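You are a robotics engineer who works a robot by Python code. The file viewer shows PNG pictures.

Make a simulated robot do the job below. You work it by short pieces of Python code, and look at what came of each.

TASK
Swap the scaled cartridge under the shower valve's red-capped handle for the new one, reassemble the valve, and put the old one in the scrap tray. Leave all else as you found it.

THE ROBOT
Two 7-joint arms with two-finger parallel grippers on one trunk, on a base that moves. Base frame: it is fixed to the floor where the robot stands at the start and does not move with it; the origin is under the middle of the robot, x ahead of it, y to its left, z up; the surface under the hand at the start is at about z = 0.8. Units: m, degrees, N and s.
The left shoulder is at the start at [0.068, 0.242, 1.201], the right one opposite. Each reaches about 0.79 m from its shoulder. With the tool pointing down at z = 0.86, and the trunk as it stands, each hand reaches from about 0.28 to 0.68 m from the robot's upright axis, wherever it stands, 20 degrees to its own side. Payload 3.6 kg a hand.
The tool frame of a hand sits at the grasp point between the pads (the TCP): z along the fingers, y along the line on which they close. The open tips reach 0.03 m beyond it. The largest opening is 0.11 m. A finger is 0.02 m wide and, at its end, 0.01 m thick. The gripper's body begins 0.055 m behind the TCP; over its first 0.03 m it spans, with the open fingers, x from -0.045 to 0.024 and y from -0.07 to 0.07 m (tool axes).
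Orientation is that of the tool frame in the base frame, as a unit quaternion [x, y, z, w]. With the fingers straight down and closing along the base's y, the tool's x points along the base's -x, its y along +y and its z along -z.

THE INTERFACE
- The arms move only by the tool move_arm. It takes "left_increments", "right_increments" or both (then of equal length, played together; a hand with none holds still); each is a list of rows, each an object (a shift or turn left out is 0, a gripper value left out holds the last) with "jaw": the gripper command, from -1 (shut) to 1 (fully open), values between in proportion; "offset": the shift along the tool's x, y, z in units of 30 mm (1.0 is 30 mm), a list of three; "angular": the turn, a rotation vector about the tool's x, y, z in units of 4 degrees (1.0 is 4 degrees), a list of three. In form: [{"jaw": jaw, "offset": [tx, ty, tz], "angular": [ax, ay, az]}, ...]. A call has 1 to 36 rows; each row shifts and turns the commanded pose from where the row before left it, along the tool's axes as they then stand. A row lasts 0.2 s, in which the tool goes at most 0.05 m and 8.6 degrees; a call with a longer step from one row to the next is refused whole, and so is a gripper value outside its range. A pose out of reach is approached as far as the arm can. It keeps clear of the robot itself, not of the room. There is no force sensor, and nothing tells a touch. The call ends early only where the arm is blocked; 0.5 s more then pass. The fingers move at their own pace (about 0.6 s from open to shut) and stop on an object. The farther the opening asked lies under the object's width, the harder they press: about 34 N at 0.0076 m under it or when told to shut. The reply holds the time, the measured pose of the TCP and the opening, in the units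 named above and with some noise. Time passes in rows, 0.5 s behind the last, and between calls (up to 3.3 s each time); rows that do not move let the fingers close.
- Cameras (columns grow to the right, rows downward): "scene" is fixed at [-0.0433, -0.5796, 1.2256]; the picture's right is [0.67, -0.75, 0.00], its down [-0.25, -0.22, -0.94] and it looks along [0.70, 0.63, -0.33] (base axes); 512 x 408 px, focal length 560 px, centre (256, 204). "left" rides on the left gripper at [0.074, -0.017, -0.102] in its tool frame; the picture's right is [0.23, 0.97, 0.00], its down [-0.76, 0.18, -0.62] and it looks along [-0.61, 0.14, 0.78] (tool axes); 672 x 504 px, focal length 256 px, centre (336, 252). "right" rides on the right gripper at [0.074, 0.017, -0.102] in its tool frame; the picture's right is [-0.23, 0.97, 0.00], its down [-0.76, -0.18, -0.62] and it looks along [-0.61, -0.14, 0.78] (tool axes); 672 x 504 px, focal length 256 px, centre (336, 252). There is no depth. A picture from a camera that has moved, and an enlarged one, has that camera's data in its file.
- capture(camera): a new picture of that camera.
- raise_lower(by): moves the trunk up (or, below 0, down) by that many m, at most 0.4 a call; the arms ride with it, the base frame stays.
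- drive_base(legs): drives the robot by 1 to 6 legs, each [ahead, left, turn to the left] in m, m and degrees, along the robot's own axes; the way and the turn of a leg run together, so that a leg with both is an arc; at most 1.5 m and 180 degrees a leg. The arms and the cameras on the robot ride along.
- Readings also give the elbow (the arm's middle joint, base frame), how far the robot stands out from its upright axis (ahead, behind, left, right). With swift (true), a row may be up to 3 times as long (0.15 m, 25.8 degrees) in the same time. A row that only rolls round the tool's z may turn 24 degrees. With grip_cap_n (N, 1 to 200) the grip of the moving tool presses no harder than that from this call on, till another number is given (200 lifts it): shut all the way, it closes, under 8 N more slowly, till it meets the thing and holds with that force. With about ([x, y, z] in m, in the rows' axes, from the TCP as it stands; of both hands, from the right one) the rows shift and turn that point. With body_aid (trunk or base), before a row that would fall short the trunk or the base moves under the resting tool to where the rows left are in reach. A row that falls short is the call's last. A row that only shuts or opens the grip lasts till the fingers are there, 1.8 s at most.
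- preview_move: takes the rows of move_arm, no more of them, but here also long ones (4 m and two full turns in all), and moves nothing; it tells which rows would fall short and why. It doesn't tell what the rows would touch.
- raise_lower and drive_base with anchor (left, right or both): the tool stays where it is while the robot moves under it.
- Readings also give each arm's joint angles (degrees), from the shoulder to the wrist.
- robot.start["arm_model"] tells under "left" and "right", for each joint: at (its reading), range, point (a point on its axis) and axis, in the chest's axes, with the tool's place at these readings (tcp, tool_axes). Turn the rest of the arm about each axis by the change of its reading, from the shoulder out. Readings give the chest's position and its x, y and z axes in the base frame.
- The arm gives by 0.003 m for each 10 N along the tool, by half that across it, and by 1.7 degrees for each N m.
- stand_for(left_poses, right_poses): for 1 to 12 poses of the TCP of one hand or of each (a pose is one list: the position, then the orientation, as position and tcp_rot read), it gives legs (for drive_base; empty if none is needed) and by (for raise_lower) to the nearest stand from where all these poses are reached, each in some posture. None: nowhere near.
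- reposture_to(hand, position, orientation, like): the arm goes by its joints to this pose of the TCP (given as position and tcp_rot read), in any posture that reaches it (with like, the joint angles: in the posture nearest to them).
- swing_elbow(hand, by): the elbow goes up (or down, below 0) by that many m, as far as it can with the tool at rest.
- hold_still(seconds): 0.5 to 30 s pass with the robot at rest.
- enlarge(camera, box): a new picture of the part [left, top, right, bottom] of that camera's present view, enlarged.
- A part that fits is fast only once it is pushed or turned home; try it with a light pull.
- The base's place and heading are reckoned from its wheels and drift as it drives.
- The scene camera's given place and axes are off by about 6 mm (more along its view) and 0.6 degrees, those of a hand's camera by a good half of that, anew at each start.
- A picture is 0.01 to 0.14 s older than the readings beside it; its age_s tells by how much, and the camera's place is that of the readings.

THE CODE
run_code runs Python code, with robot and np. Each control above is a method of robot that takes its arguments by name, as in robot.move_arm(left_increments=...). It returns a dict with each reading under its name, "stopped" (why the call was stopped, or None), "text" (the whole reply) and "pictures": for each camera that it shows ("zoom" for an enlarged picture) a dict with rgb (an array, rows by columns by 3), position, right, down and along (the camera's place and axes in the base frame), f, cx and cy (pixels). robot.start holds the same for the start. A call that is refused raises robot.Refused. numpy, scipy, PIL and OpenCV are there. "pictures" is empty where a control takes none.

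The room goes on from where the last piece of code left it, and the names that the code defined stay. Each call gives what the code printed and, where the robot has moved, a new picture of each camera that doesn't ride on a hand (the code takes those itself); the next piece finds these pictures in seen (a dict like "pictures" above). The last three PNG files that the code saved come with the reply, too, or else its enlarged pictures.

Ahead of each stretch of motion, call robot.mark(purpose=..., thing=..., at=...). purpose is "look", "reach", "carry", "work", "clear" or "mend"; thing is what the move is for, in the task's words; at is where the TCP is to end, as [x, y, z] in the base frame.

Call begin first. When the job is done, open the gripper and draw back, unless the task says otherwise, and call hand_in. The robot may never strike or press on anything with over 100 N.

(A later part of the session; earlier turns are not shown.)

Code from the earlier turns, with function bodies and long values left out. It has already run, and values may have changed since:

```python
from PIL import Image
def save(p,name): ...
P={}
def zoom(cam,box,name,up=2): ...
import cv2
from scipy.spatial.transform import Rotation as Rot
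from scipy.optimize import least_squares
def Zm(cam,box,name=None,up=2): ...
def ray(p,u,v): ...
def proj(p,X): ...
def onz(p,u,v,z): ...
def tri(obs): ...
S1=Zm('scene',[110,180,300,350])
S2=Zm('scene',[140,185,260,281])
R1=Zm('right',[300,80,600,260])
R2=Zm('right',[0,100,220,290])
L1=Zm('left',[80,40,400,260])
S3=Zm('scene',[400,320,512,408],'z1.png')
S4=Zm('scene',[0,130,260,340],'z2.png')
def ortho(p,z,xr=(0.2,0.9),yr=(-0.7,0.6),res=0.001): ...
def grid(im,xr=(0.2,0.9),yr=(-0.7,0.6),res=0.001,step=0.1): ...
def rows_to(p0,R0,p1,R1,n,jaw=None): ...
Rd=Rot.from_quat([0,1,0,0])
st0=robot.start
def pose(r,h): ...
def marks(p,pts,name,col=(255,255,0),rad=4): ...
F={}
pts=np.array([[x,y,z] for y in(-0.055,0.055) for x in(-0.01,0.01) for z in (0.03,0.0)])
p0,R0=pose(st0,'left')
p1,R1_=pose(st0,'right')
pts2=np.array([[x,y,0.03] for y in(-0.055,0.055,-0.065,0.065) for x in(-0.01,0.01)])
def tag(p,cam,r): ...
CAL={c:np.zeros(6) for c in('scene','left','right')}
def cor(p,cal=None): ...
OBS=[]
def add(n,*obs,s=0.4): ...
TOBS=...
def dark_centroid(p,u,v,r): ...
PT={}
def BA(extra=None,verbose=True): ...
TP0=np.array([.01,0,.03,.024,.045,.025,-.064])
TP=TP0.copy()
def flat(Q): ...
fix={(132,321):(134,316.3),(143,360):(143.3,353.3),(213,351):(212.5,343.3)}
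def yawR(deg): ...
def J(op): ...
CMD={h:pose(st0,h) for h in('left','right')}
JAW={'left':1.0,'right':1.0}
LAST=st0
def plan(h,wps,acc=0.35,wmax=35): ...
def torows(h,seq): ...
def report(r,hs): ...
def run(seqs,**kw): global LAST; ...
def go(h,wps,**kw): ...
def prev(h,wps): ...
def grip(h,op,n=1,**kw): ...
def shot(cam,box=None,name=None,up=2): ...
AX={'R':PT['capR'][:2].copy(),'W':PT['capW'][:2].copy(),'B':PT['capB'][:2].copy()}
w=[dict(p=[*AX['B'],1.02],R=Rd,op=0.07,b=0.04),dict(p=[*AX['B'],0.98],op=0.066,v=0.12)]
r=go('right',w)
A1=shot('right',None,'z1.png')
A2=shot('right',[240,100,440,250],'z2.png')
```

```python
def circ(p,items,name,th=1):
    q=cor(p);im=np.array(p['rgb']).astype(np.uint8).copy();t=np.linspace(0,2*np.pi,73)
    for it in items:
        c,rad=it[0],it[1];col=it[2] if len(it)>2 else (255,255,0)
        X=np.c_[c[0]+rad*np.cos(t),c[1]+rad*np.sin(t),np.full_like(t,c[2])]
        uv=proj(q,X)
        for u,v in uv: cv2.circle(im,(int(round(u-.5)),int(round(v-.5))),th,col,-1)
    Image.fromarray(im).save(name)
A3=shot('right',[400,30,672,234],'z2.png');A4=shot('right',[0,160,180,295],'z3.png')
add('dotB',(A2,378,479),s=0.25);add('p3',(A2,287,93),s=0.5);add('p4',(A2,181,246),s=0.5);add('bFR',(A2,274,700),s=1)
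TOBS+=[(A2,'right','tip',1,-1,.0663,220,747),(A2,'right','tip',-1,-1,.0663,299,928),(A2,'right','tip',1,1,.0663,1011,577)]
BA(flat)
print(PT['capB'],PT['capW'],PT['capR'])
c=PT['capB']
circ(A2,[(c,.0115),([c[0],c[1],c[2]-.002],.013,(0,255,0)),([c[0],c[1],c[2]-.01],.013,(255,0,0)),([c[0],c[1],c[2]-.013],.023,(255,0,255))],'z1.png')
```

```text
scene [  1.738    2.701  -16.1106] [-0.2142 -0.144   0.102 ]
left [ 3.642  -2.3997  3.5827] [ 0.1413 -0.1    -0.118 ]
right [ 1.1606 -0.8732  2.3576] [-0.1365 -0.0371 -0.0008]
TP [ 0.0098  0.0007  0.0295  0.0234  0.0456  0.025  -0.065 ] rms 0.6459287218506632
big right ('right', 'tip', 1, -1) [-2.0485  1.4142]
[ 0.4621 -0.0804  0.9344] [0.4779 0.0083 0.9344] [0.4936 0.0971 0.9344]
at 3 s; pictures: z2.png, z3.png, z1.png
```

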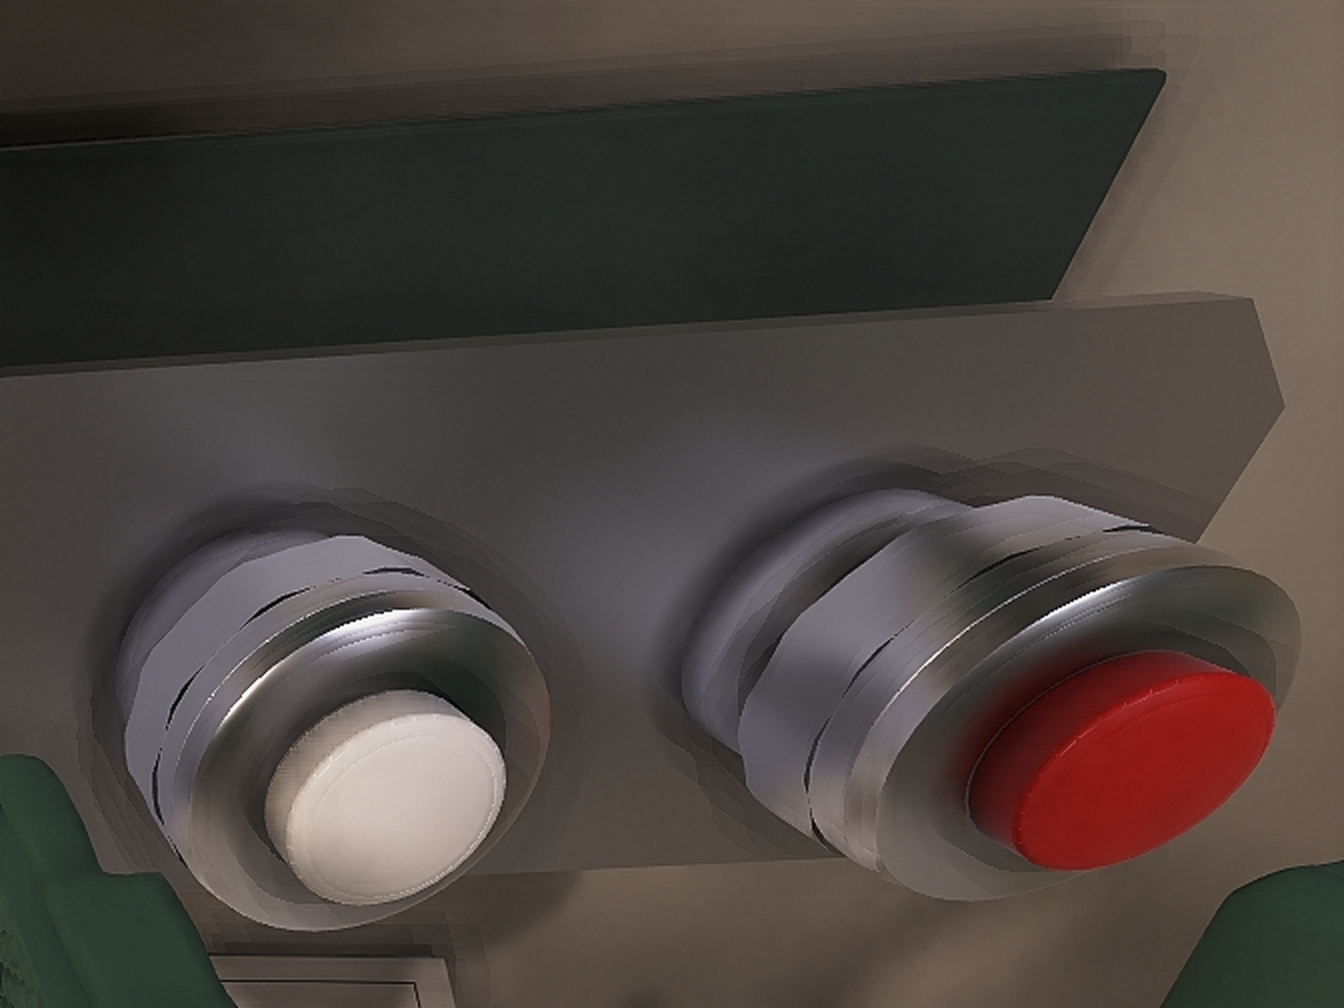

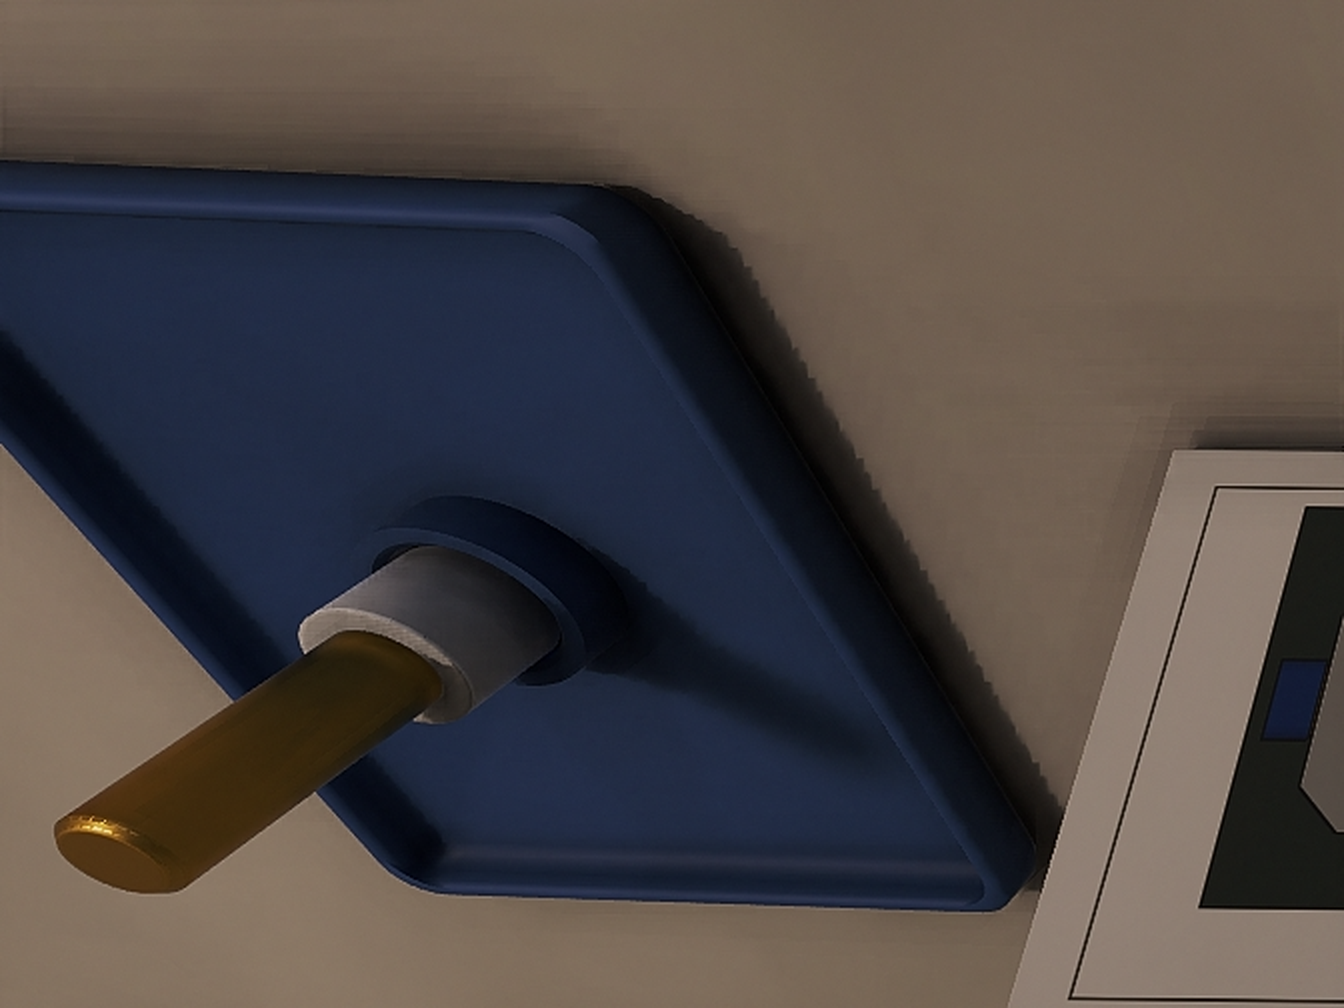

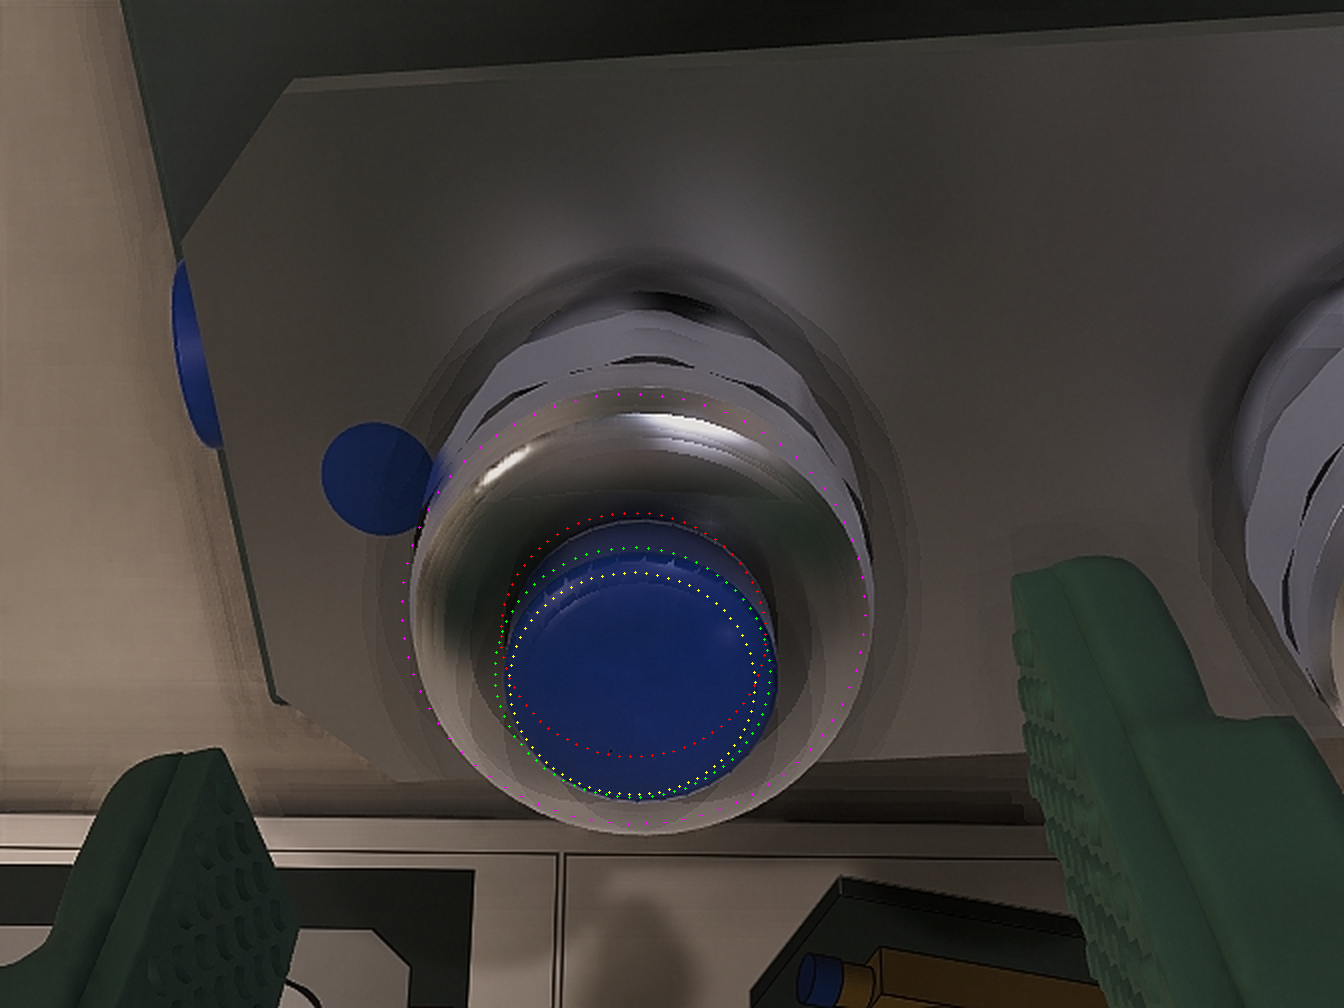

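```python
for i in range(3):
    r=robot.capture(camera='right');p=r['pictures']['right'];print(p['position'],p['along'],p['right'],[k for k in r.keys()])
print(A2['position'],A2['along'])
add('capB',(A2,640,688),s=0.3);add('capW',(A3,399,816),s=0.4);add('capR',(A3,1149,775),s=0.5);add('p1',(A3,1254,300),s=0.6);add('p2',(A3,1285,406),s=0.6);add('bNL',(A3,1166,73),s=1);add('newtop',(A4,119,863),s=0.6)
BA(flat)
AX={k:PT['cap'+k][:2].copy() for k in 'RWB'};print(AX,PT['capB'],PT['newtop'])
ZH=0.932
r=go('right',[dict(p=[*AX['B'],ZH],op=0.062,v=0.08)])
r=grip('right',0.0)
B1=shot('right',[220,140,460,320],'z1.png');B2=shot('scene',[170,170,290,266],'z2.png')
```

```text
[ 0.3874 -0.062   1.0825] [ 0.6036 -0.1459 -0.7838] [ 0.2294  0.9733 -0.0045] ['stopped', 'text', 'taken', 'pictures']
[ 0.3874 -0.062   1.0825] [ 0.6036 -0.1459 -0.7838] [ 0.2294  0.9733 -0.0045] ['stopped', 'text', 'taken', 'pictures']
[ 0.3874 -0.062   1.0825] [ 0.6036 -0.1459 -0.7838] [ 0.2294  0.9733 -0.0045] ['stopped', 'text', 'taken', 'pictures']
[ 0.3874 -0.062   1.0825] [ 0.6036 -0.1459 -0.7838]
scene [  1.4307   2.6155 -17.3474] [-0.2343 -0.1142  0.1301]
left [ 3.6225 -2.315   3.6107] [ 0.1761 -0.0854 -0.1068]
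right [ 1.1741 -0.7406  2.3812] [-0.087  -0.0511  0.0375]
TP [ 0.0098  0.0007  0.0295  0.0234  0.0456  0.025  -0.0651] rms 0.6501180281280751
big right ('right', 'tip', 1, -1) [-2.0142  1.472 ]
{'R': array([0.4934, 0.0971]), 'W': array([0.4778, 0.0086]), 'B': array([ 0.4623, -0.0799])} [ 0.4623 -0.0799  0.9342] [ 0.4983 -0.4535  0.8755]
t 4.6 right at [ 0.4615 -0.0787  0.932 ] err mm [-0.8  1.2  0. ] rot err [-0.11  0.11 -0.11] open 0.0626 elbow [0.3645, -0.3408, 1.1976] out [0.546, 0.271, 0.449, 0.408] chest z 1.2029
t 5.6 right at [ 0.4616 -0.0789  0.9321] err mm [-0.7  1.   0.1] rot err [-0.23  0.11 -0.11] open 0.0469 elbow [0.3645, -0.3408, 1.1976] out [0.546, 0.271, 0.448, 0.407] chest z 1.2029
at 6 s; pictures: scene, z1.png, z2.png
```

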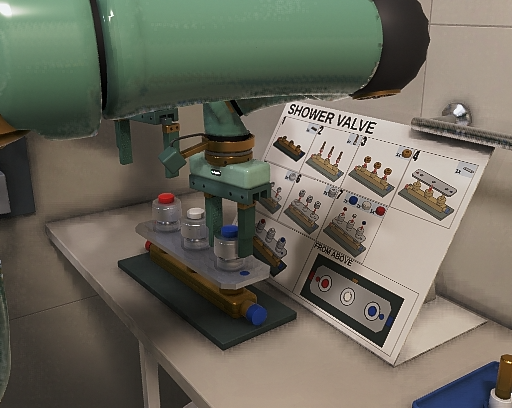

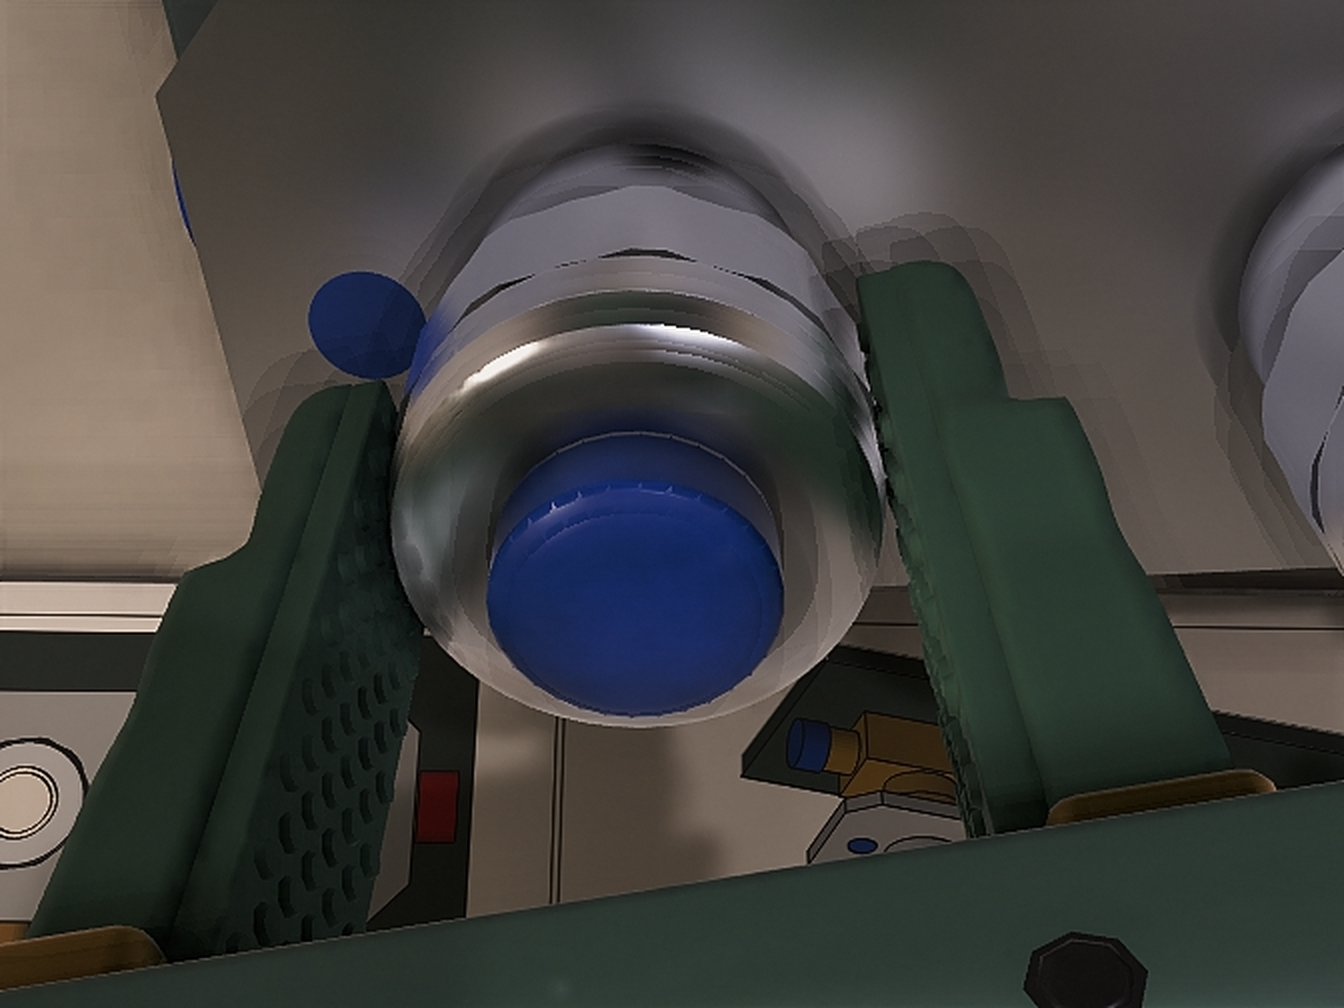

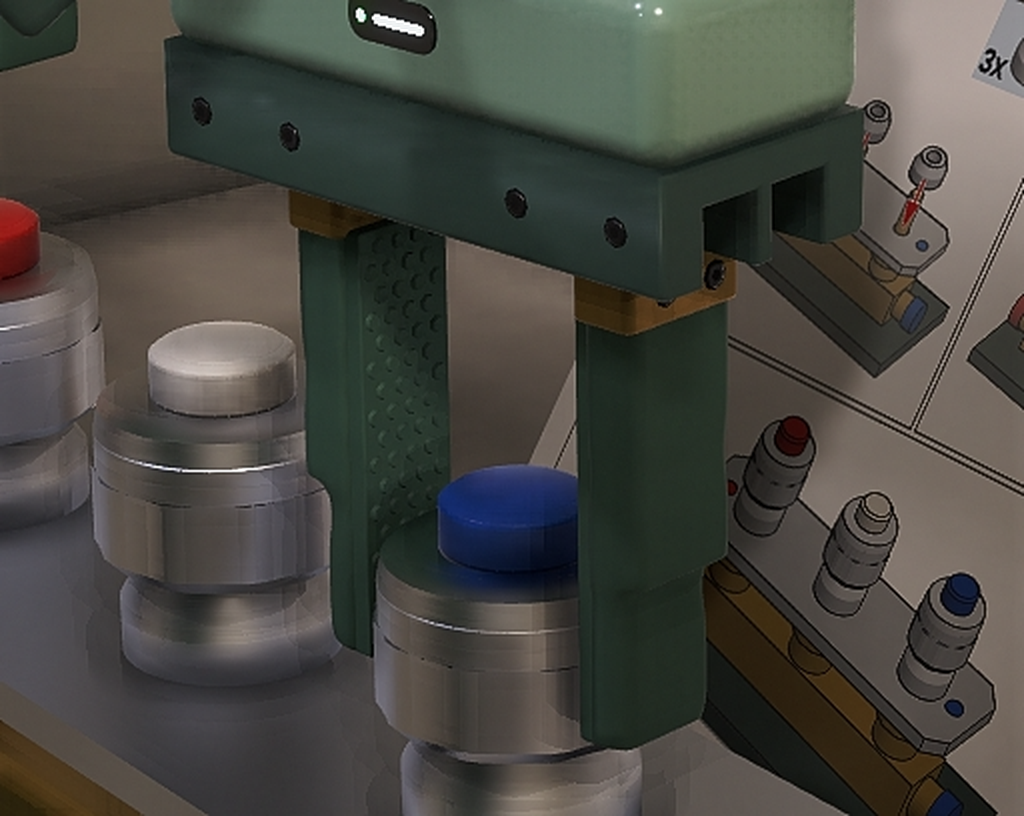

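```python
GR={}
GR['hB']=pose(LAST,'right')
robot.mark(purpose='work',thing='blue-capped handle',at=[*map(float,AX['B']),ZH+0.006])
r=go('right',[dict(p=[*AX['B'],ZH+0.006],v=0.02)])
B3=shot('right',[220,140,460,320],'z1.png');B4=shot('scene',[170,190,290,286],'z2.png')
```

```text
t 6.3 right at [ 0.4614 -0.0781  0.9385] err mm [-0.9  1.8  0.5] rot err [-0.23  0.11 -0.11] open 0.0469 elbow [0.364, -0.3438, 1.2018] out [0.546, 0.271, 0.448, 0.408] chest z 1.2029
at 6 s; pictures: scene, z1.png, z2.png
```

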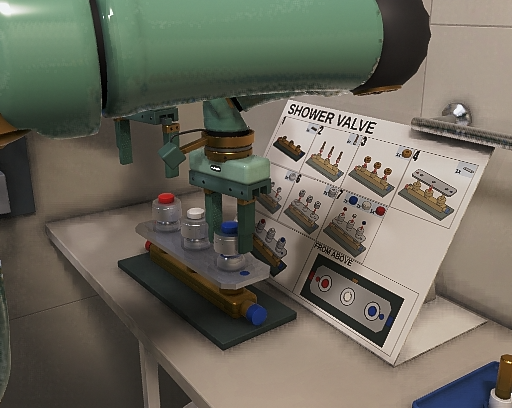

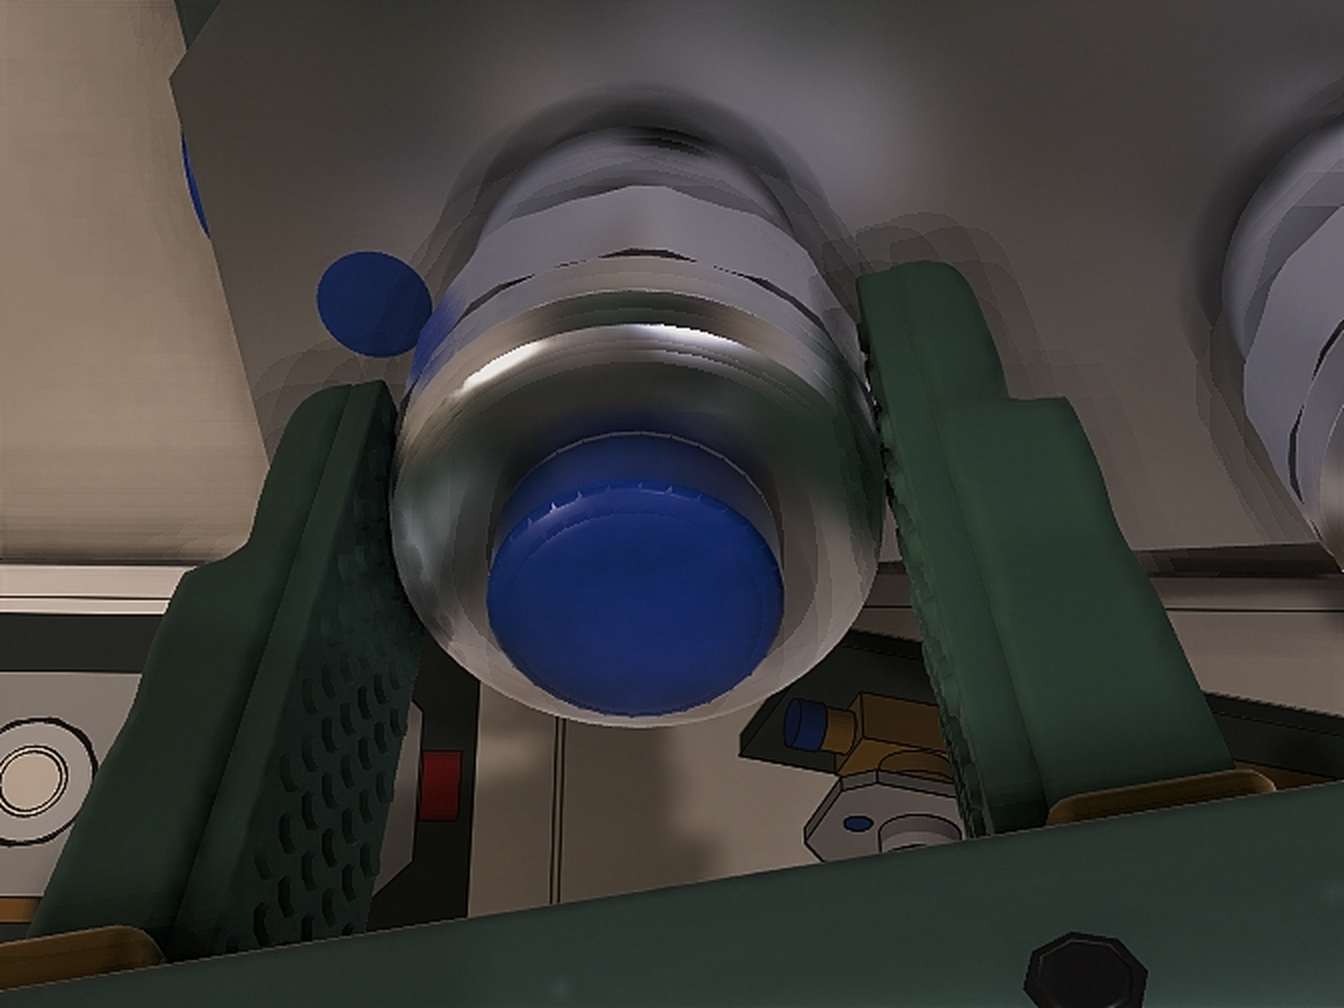

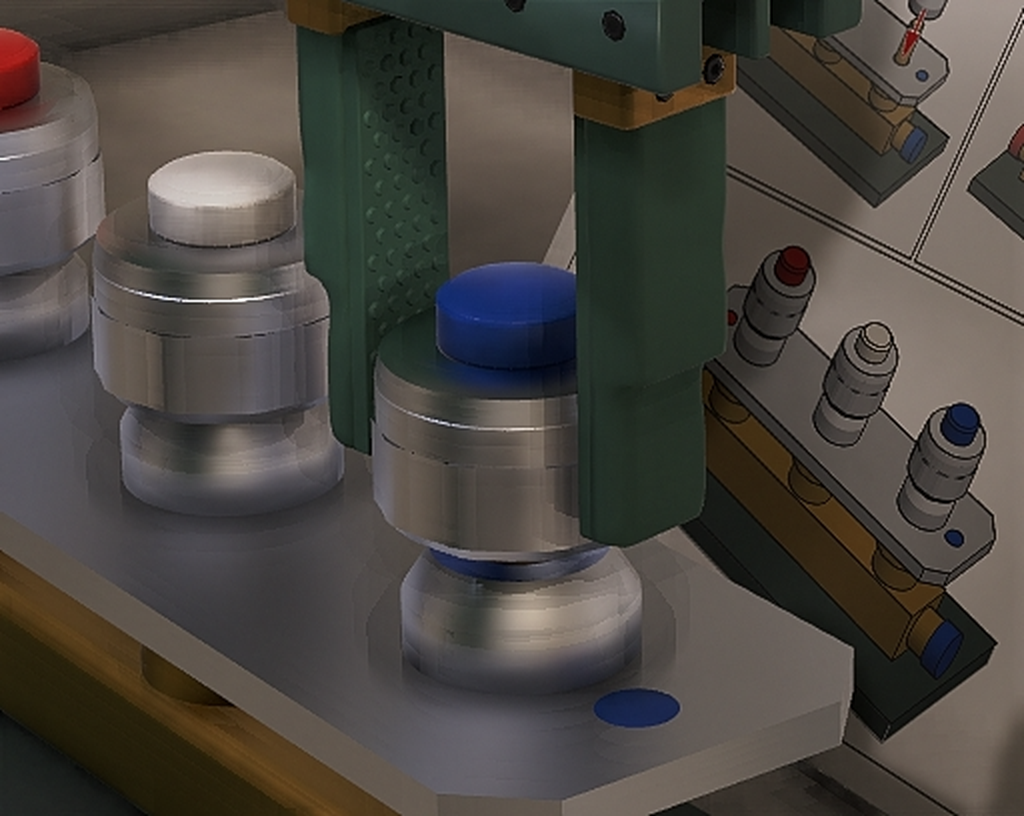

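```python
def zfront(p,u,v,c,rad):
    # height at which the ray meets the vertical cylinder (c,rad), near side
    o,d=ray(cor(p),u,v);a=d[:2]@d[:2];b=2*d[:2]@(o[:2]-c[:2]);cc=(o[:2]-c[:2])@(o[:2]-c[:2])-rad**2
    D=b*b-4*a*cc;t=(-b-np.sqrt(max(D,0)))/(2*a);return (o+t*d)[2]
print('handle bottom',zfront(S2,776,634,AX['B'],.0238),zfront(S2,483,464,AX['W'],.0238),zfront(S2,240,317,AX['R'],.0238))
print('sleeve bottom',zfront(S2,776,733,AX['B'],.020),zfront(S2,487,556,AX['W'],.020))
print('cap bottom',zfront(S2,771,446,AX['B'],.013),zfront(S2,477,288,AX['W'],.013))
print('sleeve top',zfront(B4,520,580,AX['B'],.014))
print('plate edge',zfront(S1,660,526,PT['p4'],0.0001))
print('table',zfront(S1,600,815,PT['bNR'],0.0001),PT['bNR'])
```

```text
handle bottom 0.8972835691644083 0.8971096650974373 0.8972475442793054
sleeve bottom 0.8775772069148895 0.8776510761598639
cap bottom 0.9258306132670344 0.9262385507428261
sleeve top 0.8947374359289433
plate edge 0.86843496452229
table 0.7994455637862808 [ 0.3868 -0.1369  0.8073]
at 6 s; pictures: none, as the robot has not moved
```

```python
SP={'hB':np.array([0.46,-0.30]),'hW':np.array([0.395,-0.30]),'sB':np.array([0.47,-0.215]),'sW':np.array([0.41,-0.215]),'nut':np.array([0.35,-0.215])}
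robot.mark(purpose='carry',thing='blue-capped handle',at=[*map(float,SP['hB']),0.834])
w=[dict(p=[*AX['B'],0.965],v=0.06),dict(p=[*AX['B'],0.99],v=0.12,b=0.025),dict(p=[*SP['hB'],0.965],b=0.08),dict(p=[*SP['hB'],0.85],v=0.15),dict(p=[*SP['hB'],0.834],v=0.03)]
print(len(plan('right',w)))
r=go('right',w)
C1=shot('right',None,'z1.png');C2=shot('scene',[170,190,290,286],'z2.png');C3=shot('scene',[300,290,448,408],'z3.png')
```

```text
17
t 10.1 right at [ 0.4584 -0.2997  0.8352] err mm [-1.6  0.3  1.2] rot err [-0.23  0.11  0.  ] open 0.0469 elbow [0.2769, -0.473, 1.1641] out [0.545, 0.271, 0.449, 0.549] chest z 1.203
at 10 s; pictures: scene, z1.png, z2.png, z3.png
```

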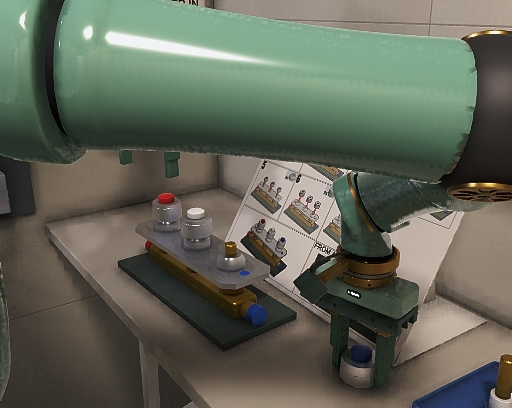

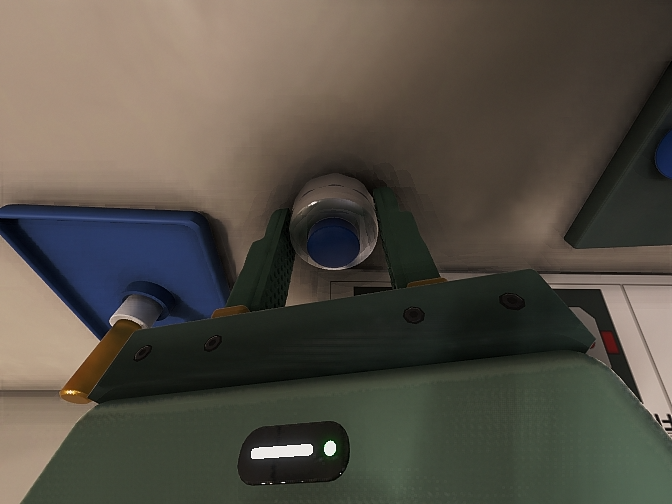

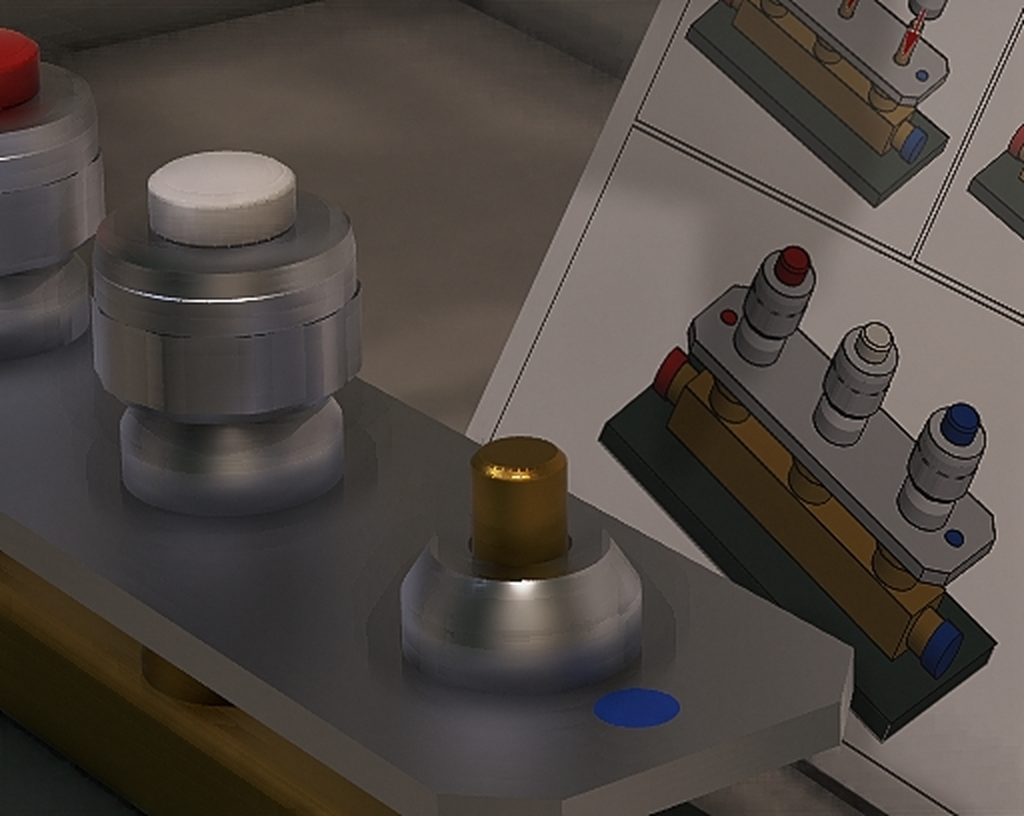

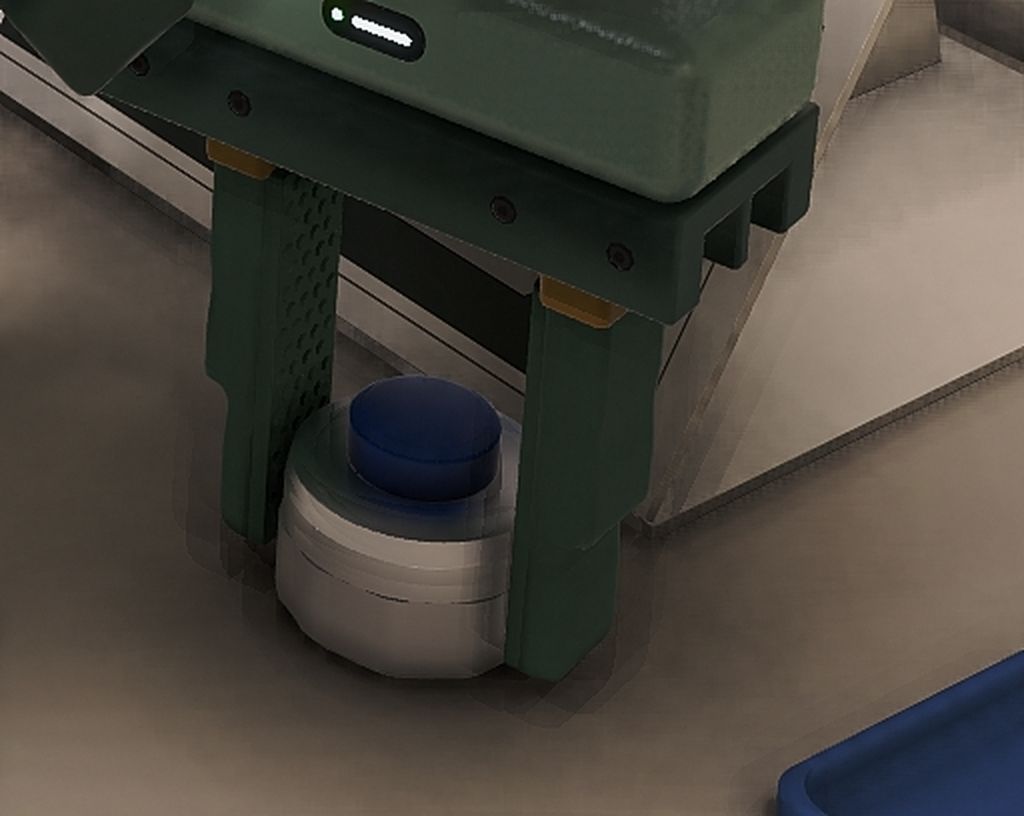

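```python
REL={'hB':pose(LAST,'right')}
robot.mark(purpose='clear',thing='blue-capped handle',at=[*map(float,SP['hB']),0.89])
r=grip('right',0.064)
C4=shot('scene',[300,290,448,408],'z3.png')
ZS=0.9095
robot.mark(purpose='reach',thing='sleeve on the blue stem',at=[*map(float,AX['B']),ZS])
w=[dict(p=[*SP['hB'],0.875],v=0.15),dict(p=[*SP['hB'],0.975],b=0.08),dict(p=[*AX['B'],0.985],op=0.058,b=0.03),dict(p=[*AX['B'],0.945],v=0.1)]
r=go('right',w)
D1=shot('right',[240,120,440,270],'z1.png');D2=shot('scene',[140,0,260,96],'z2.png')
```

```text
t 10.6 right at [ 0.4595 -0.2993  0.8341] err mm [-0.5  0.7  0.1] rot err [-0.23  0.11 -0.11] open 0.0641 elbow [0.2769, -0.473, 1.1641] out [0.546, 0.271, 0.448, 0.549] chest z 1.2028
t 13.6 right at [ 0.4594 -0.0801  0.9466] err mm [-2.9 -0.2  1.6] rot err [ 0.    0.11 -0.11] open 0.0589 elbow [0.3628, -0.343, 1.206] out [0.545, 0.271, 0.448, 0.409] chest z 1.2029
at 14 s; pictures: scene, z3.png, z1.png, z2.png
```

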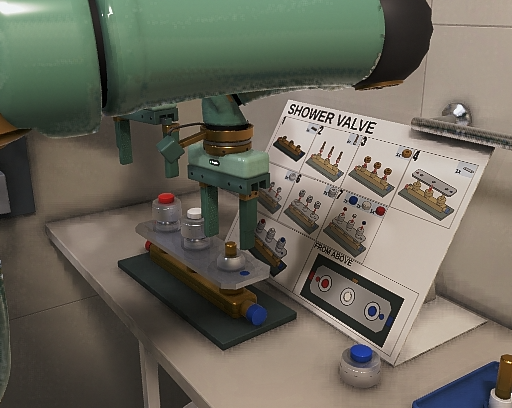

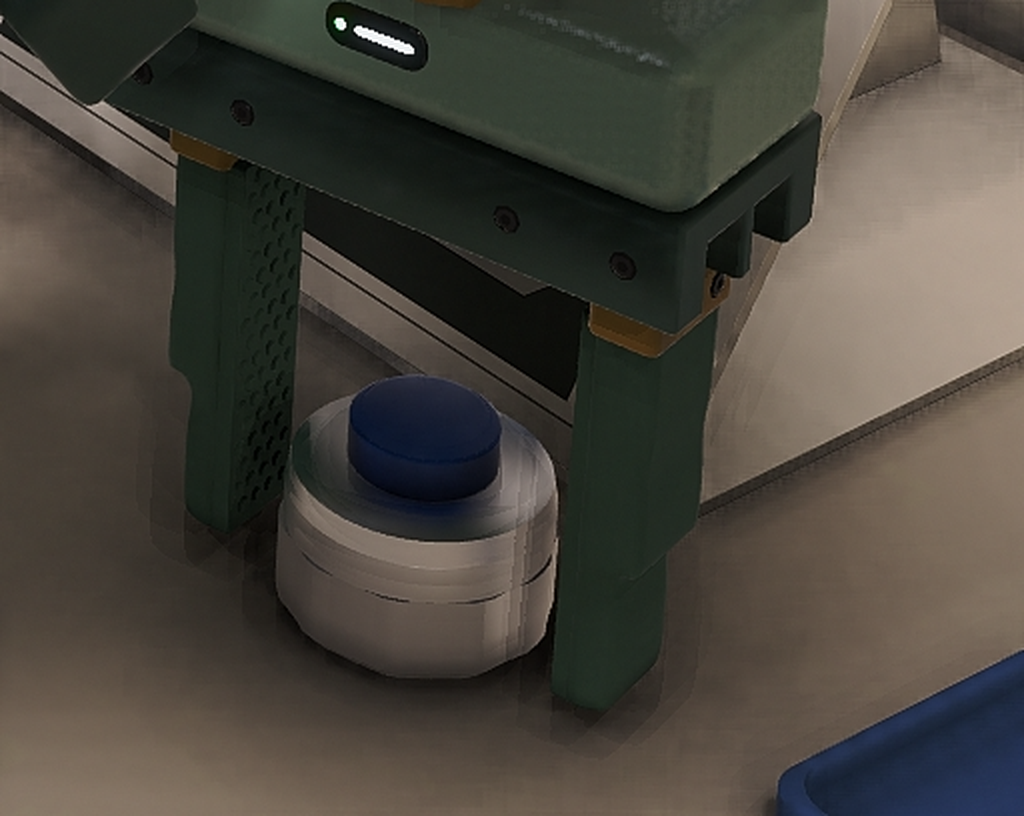

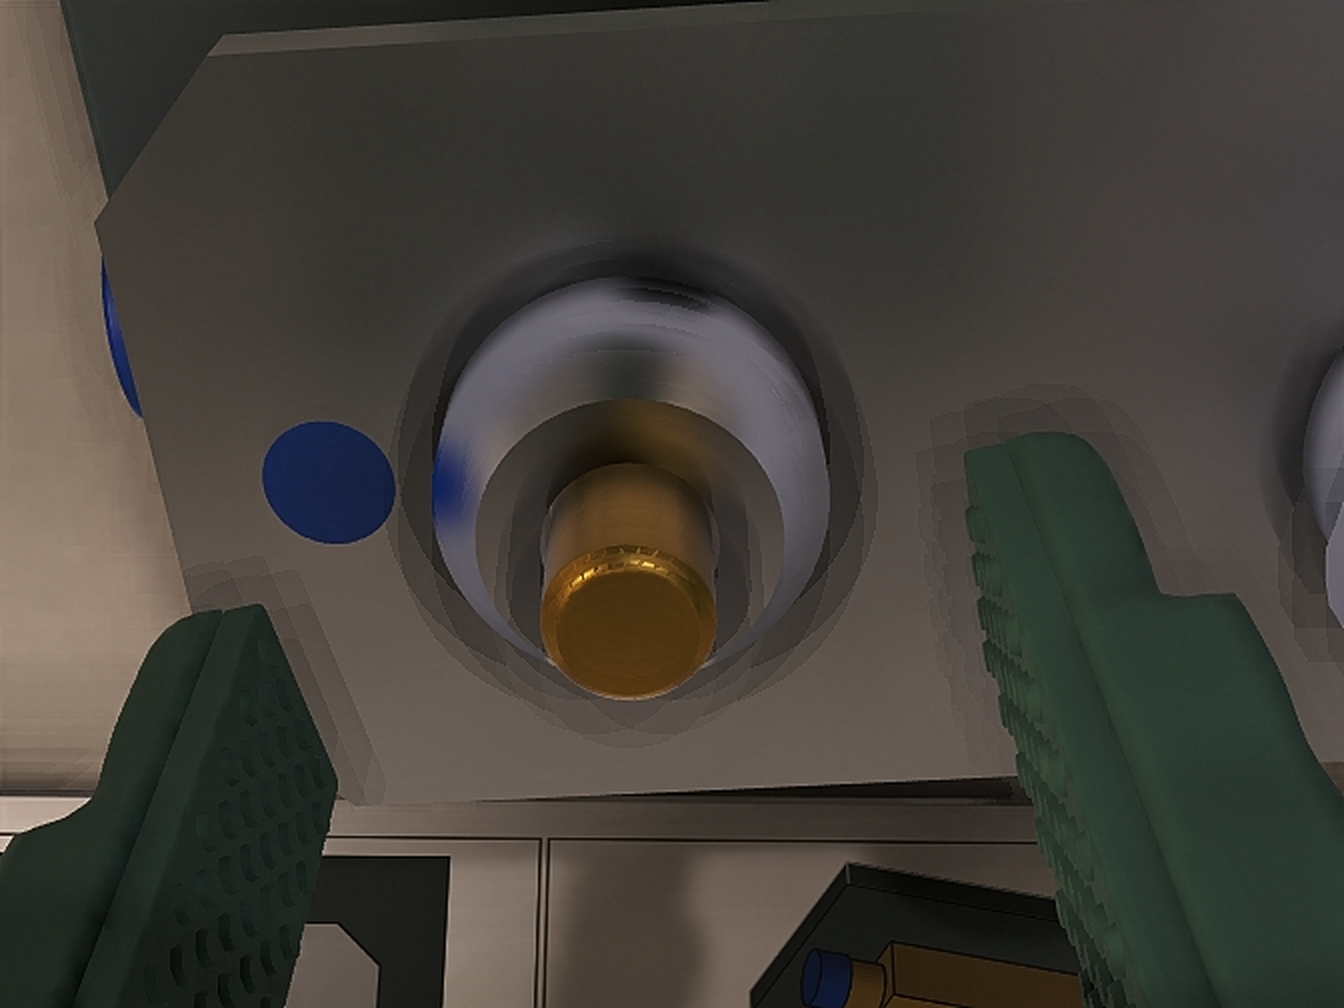

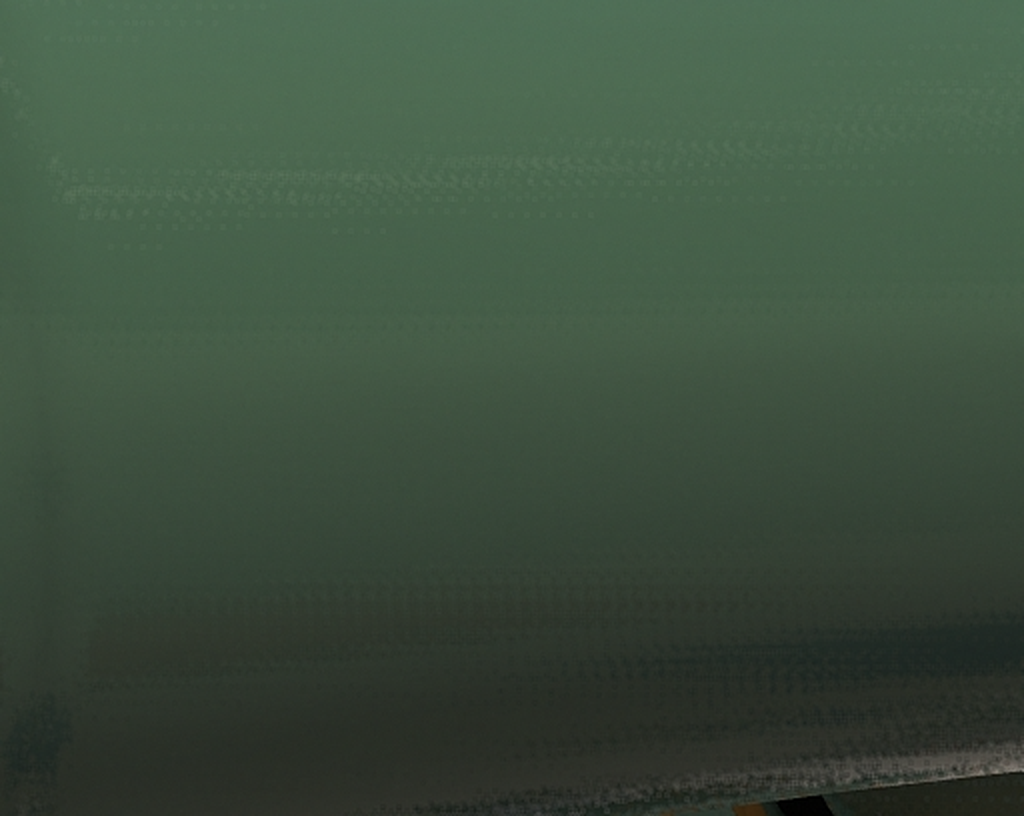

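```python
r=robot.capture(camera='right');p=r['pictures']['right'];print(r['text'],r['taken']);print(p['position'],p['along'],D1['position'],D1['along'])
print(LAST['text'])
def tcp_from_pic(p):
    # tool pose from a hand camera's reported pose
    h=p['cam'];M=np.stack([p['right'],p['down'],p['along']],1);Rc=Rot.from_matrix(M);R=Rc*MNT[h][1].inv()
    return np.array(p['position'])-R.apply(MNT[h][0]),R
MNT={}
for h,pics in dict(right=[P['right0'],A1,B1,B3,C1,D1],left=[P['left0']]).items():
    ts=[];Rs=[]
    for q in pics:
        hp,hR=q['hands'][h];ts.append(hR.inv().apply(np.array(q['position'])-hp));Rs.append(hR.inv()*Rot.from_matrix(np.stack([q['right'],q['down'],q['along']],1)))
    print(np.array(ts));MNT[h]=(np.mean(ts,0),Rot.concatenate(Rs).mean())
    print([np.degrees((x*MNT[h][1].inv()).as_rotvec()).round(2) for x in Rs])
```

```text
taken 
[ 0.3859 -0.0615  1.0484] [ 0.6033 -0.142  -0.7847] [ 0.3859 -0.0615  1.0484] [ 0.6033 -0.142  -0.7847]
time_s: 13.6
left_position: [0.4901, 0.1358, 1.0015]
left_tcp_rot: [-0.001, 1.0, -0.001, 0.0]
left_opening: 0.1101
left_joint angles: [82.1, 30.7, -70.6, 98.9, 124.7, -129.1, 111.1]
left_elbow: [0.3426, 0.379, 1.1322]
right_position: [0.4594, -0.0801, 0.9466]
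right_tcp_rot: [0.001, 1.0, 0.0, -0.001]
right_opening: 0.0589
right_joint angles: [100.4, 24.1, -105.0, 100.5, -116.6, 90.4, -130.7]
right_elbow: [0.3628, -0.343, 1.206]
right joints allow a turn about the tool's z of: [330.0, -40.0]
trunk travel left (down, up): [-0.316, 0.447]
robot x, y, heading: [0.0012, -0.0024, 0.2]
stands out: [0.545, 0.271, 0.448, 0.409]
chest position: [0.049, -0.0006, 1.2029]
chest axes: [[0.991, 0.0, -0.1337], [0.0, 1.0, 0.0], [0.1337, 0.0, 0.991]]
[[ 0.0744  0.0176 -0.1036]
 [ 0.0739  0.0179 -0.1018]
 [ 0.0738  0.0172 -0.1027]
 [ 0.0731  0.0161 -0.103 ]
 [ 0.0747  0.0187 -0.1038]
 [ 0.0737  0.0185 -0.1017]]
[array([ 0.12, -0.06,  0.07]), array([0.08, 0.03, 0.03]), array([-0.06, -0.04, -0.07]), array([-0.07, -0.03, -0.  ]), array([-0.12,  0.03, -0.04]), array([0.06, 0.06, 0.  ])]
[[ 0.074  -0.0188 -0.1022]]
[array([ 0., -0.,  0.])]
at 14 s; pictures: none, as the robot has not moved
```

```python
r=go('right',[dict(p=[*AX['B'],ZS],op=0.056,v=0.06)])
E1=shot('right',[220,140,460,320],'z1.png');print(tcp_from_pic(E1)[0]);E2=shot('scene',[170,190,290,286],'z2.png')
```

```text
t 14.9 right at [ 0.461  -0.0805  0.9097] err mm [-1.3 -0.6  0.2] rot err [0.11 0.34 0.  ] open 0.0566 elbow [0.3641, -0.3402, 1.1885] out [0.546, 0.271, 0.448, 0.407] chest z 1.2029
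[ 0.4612 -0.0803  0.91  ]
at 15 s; pictures: scene, z1.png, z2.png
```

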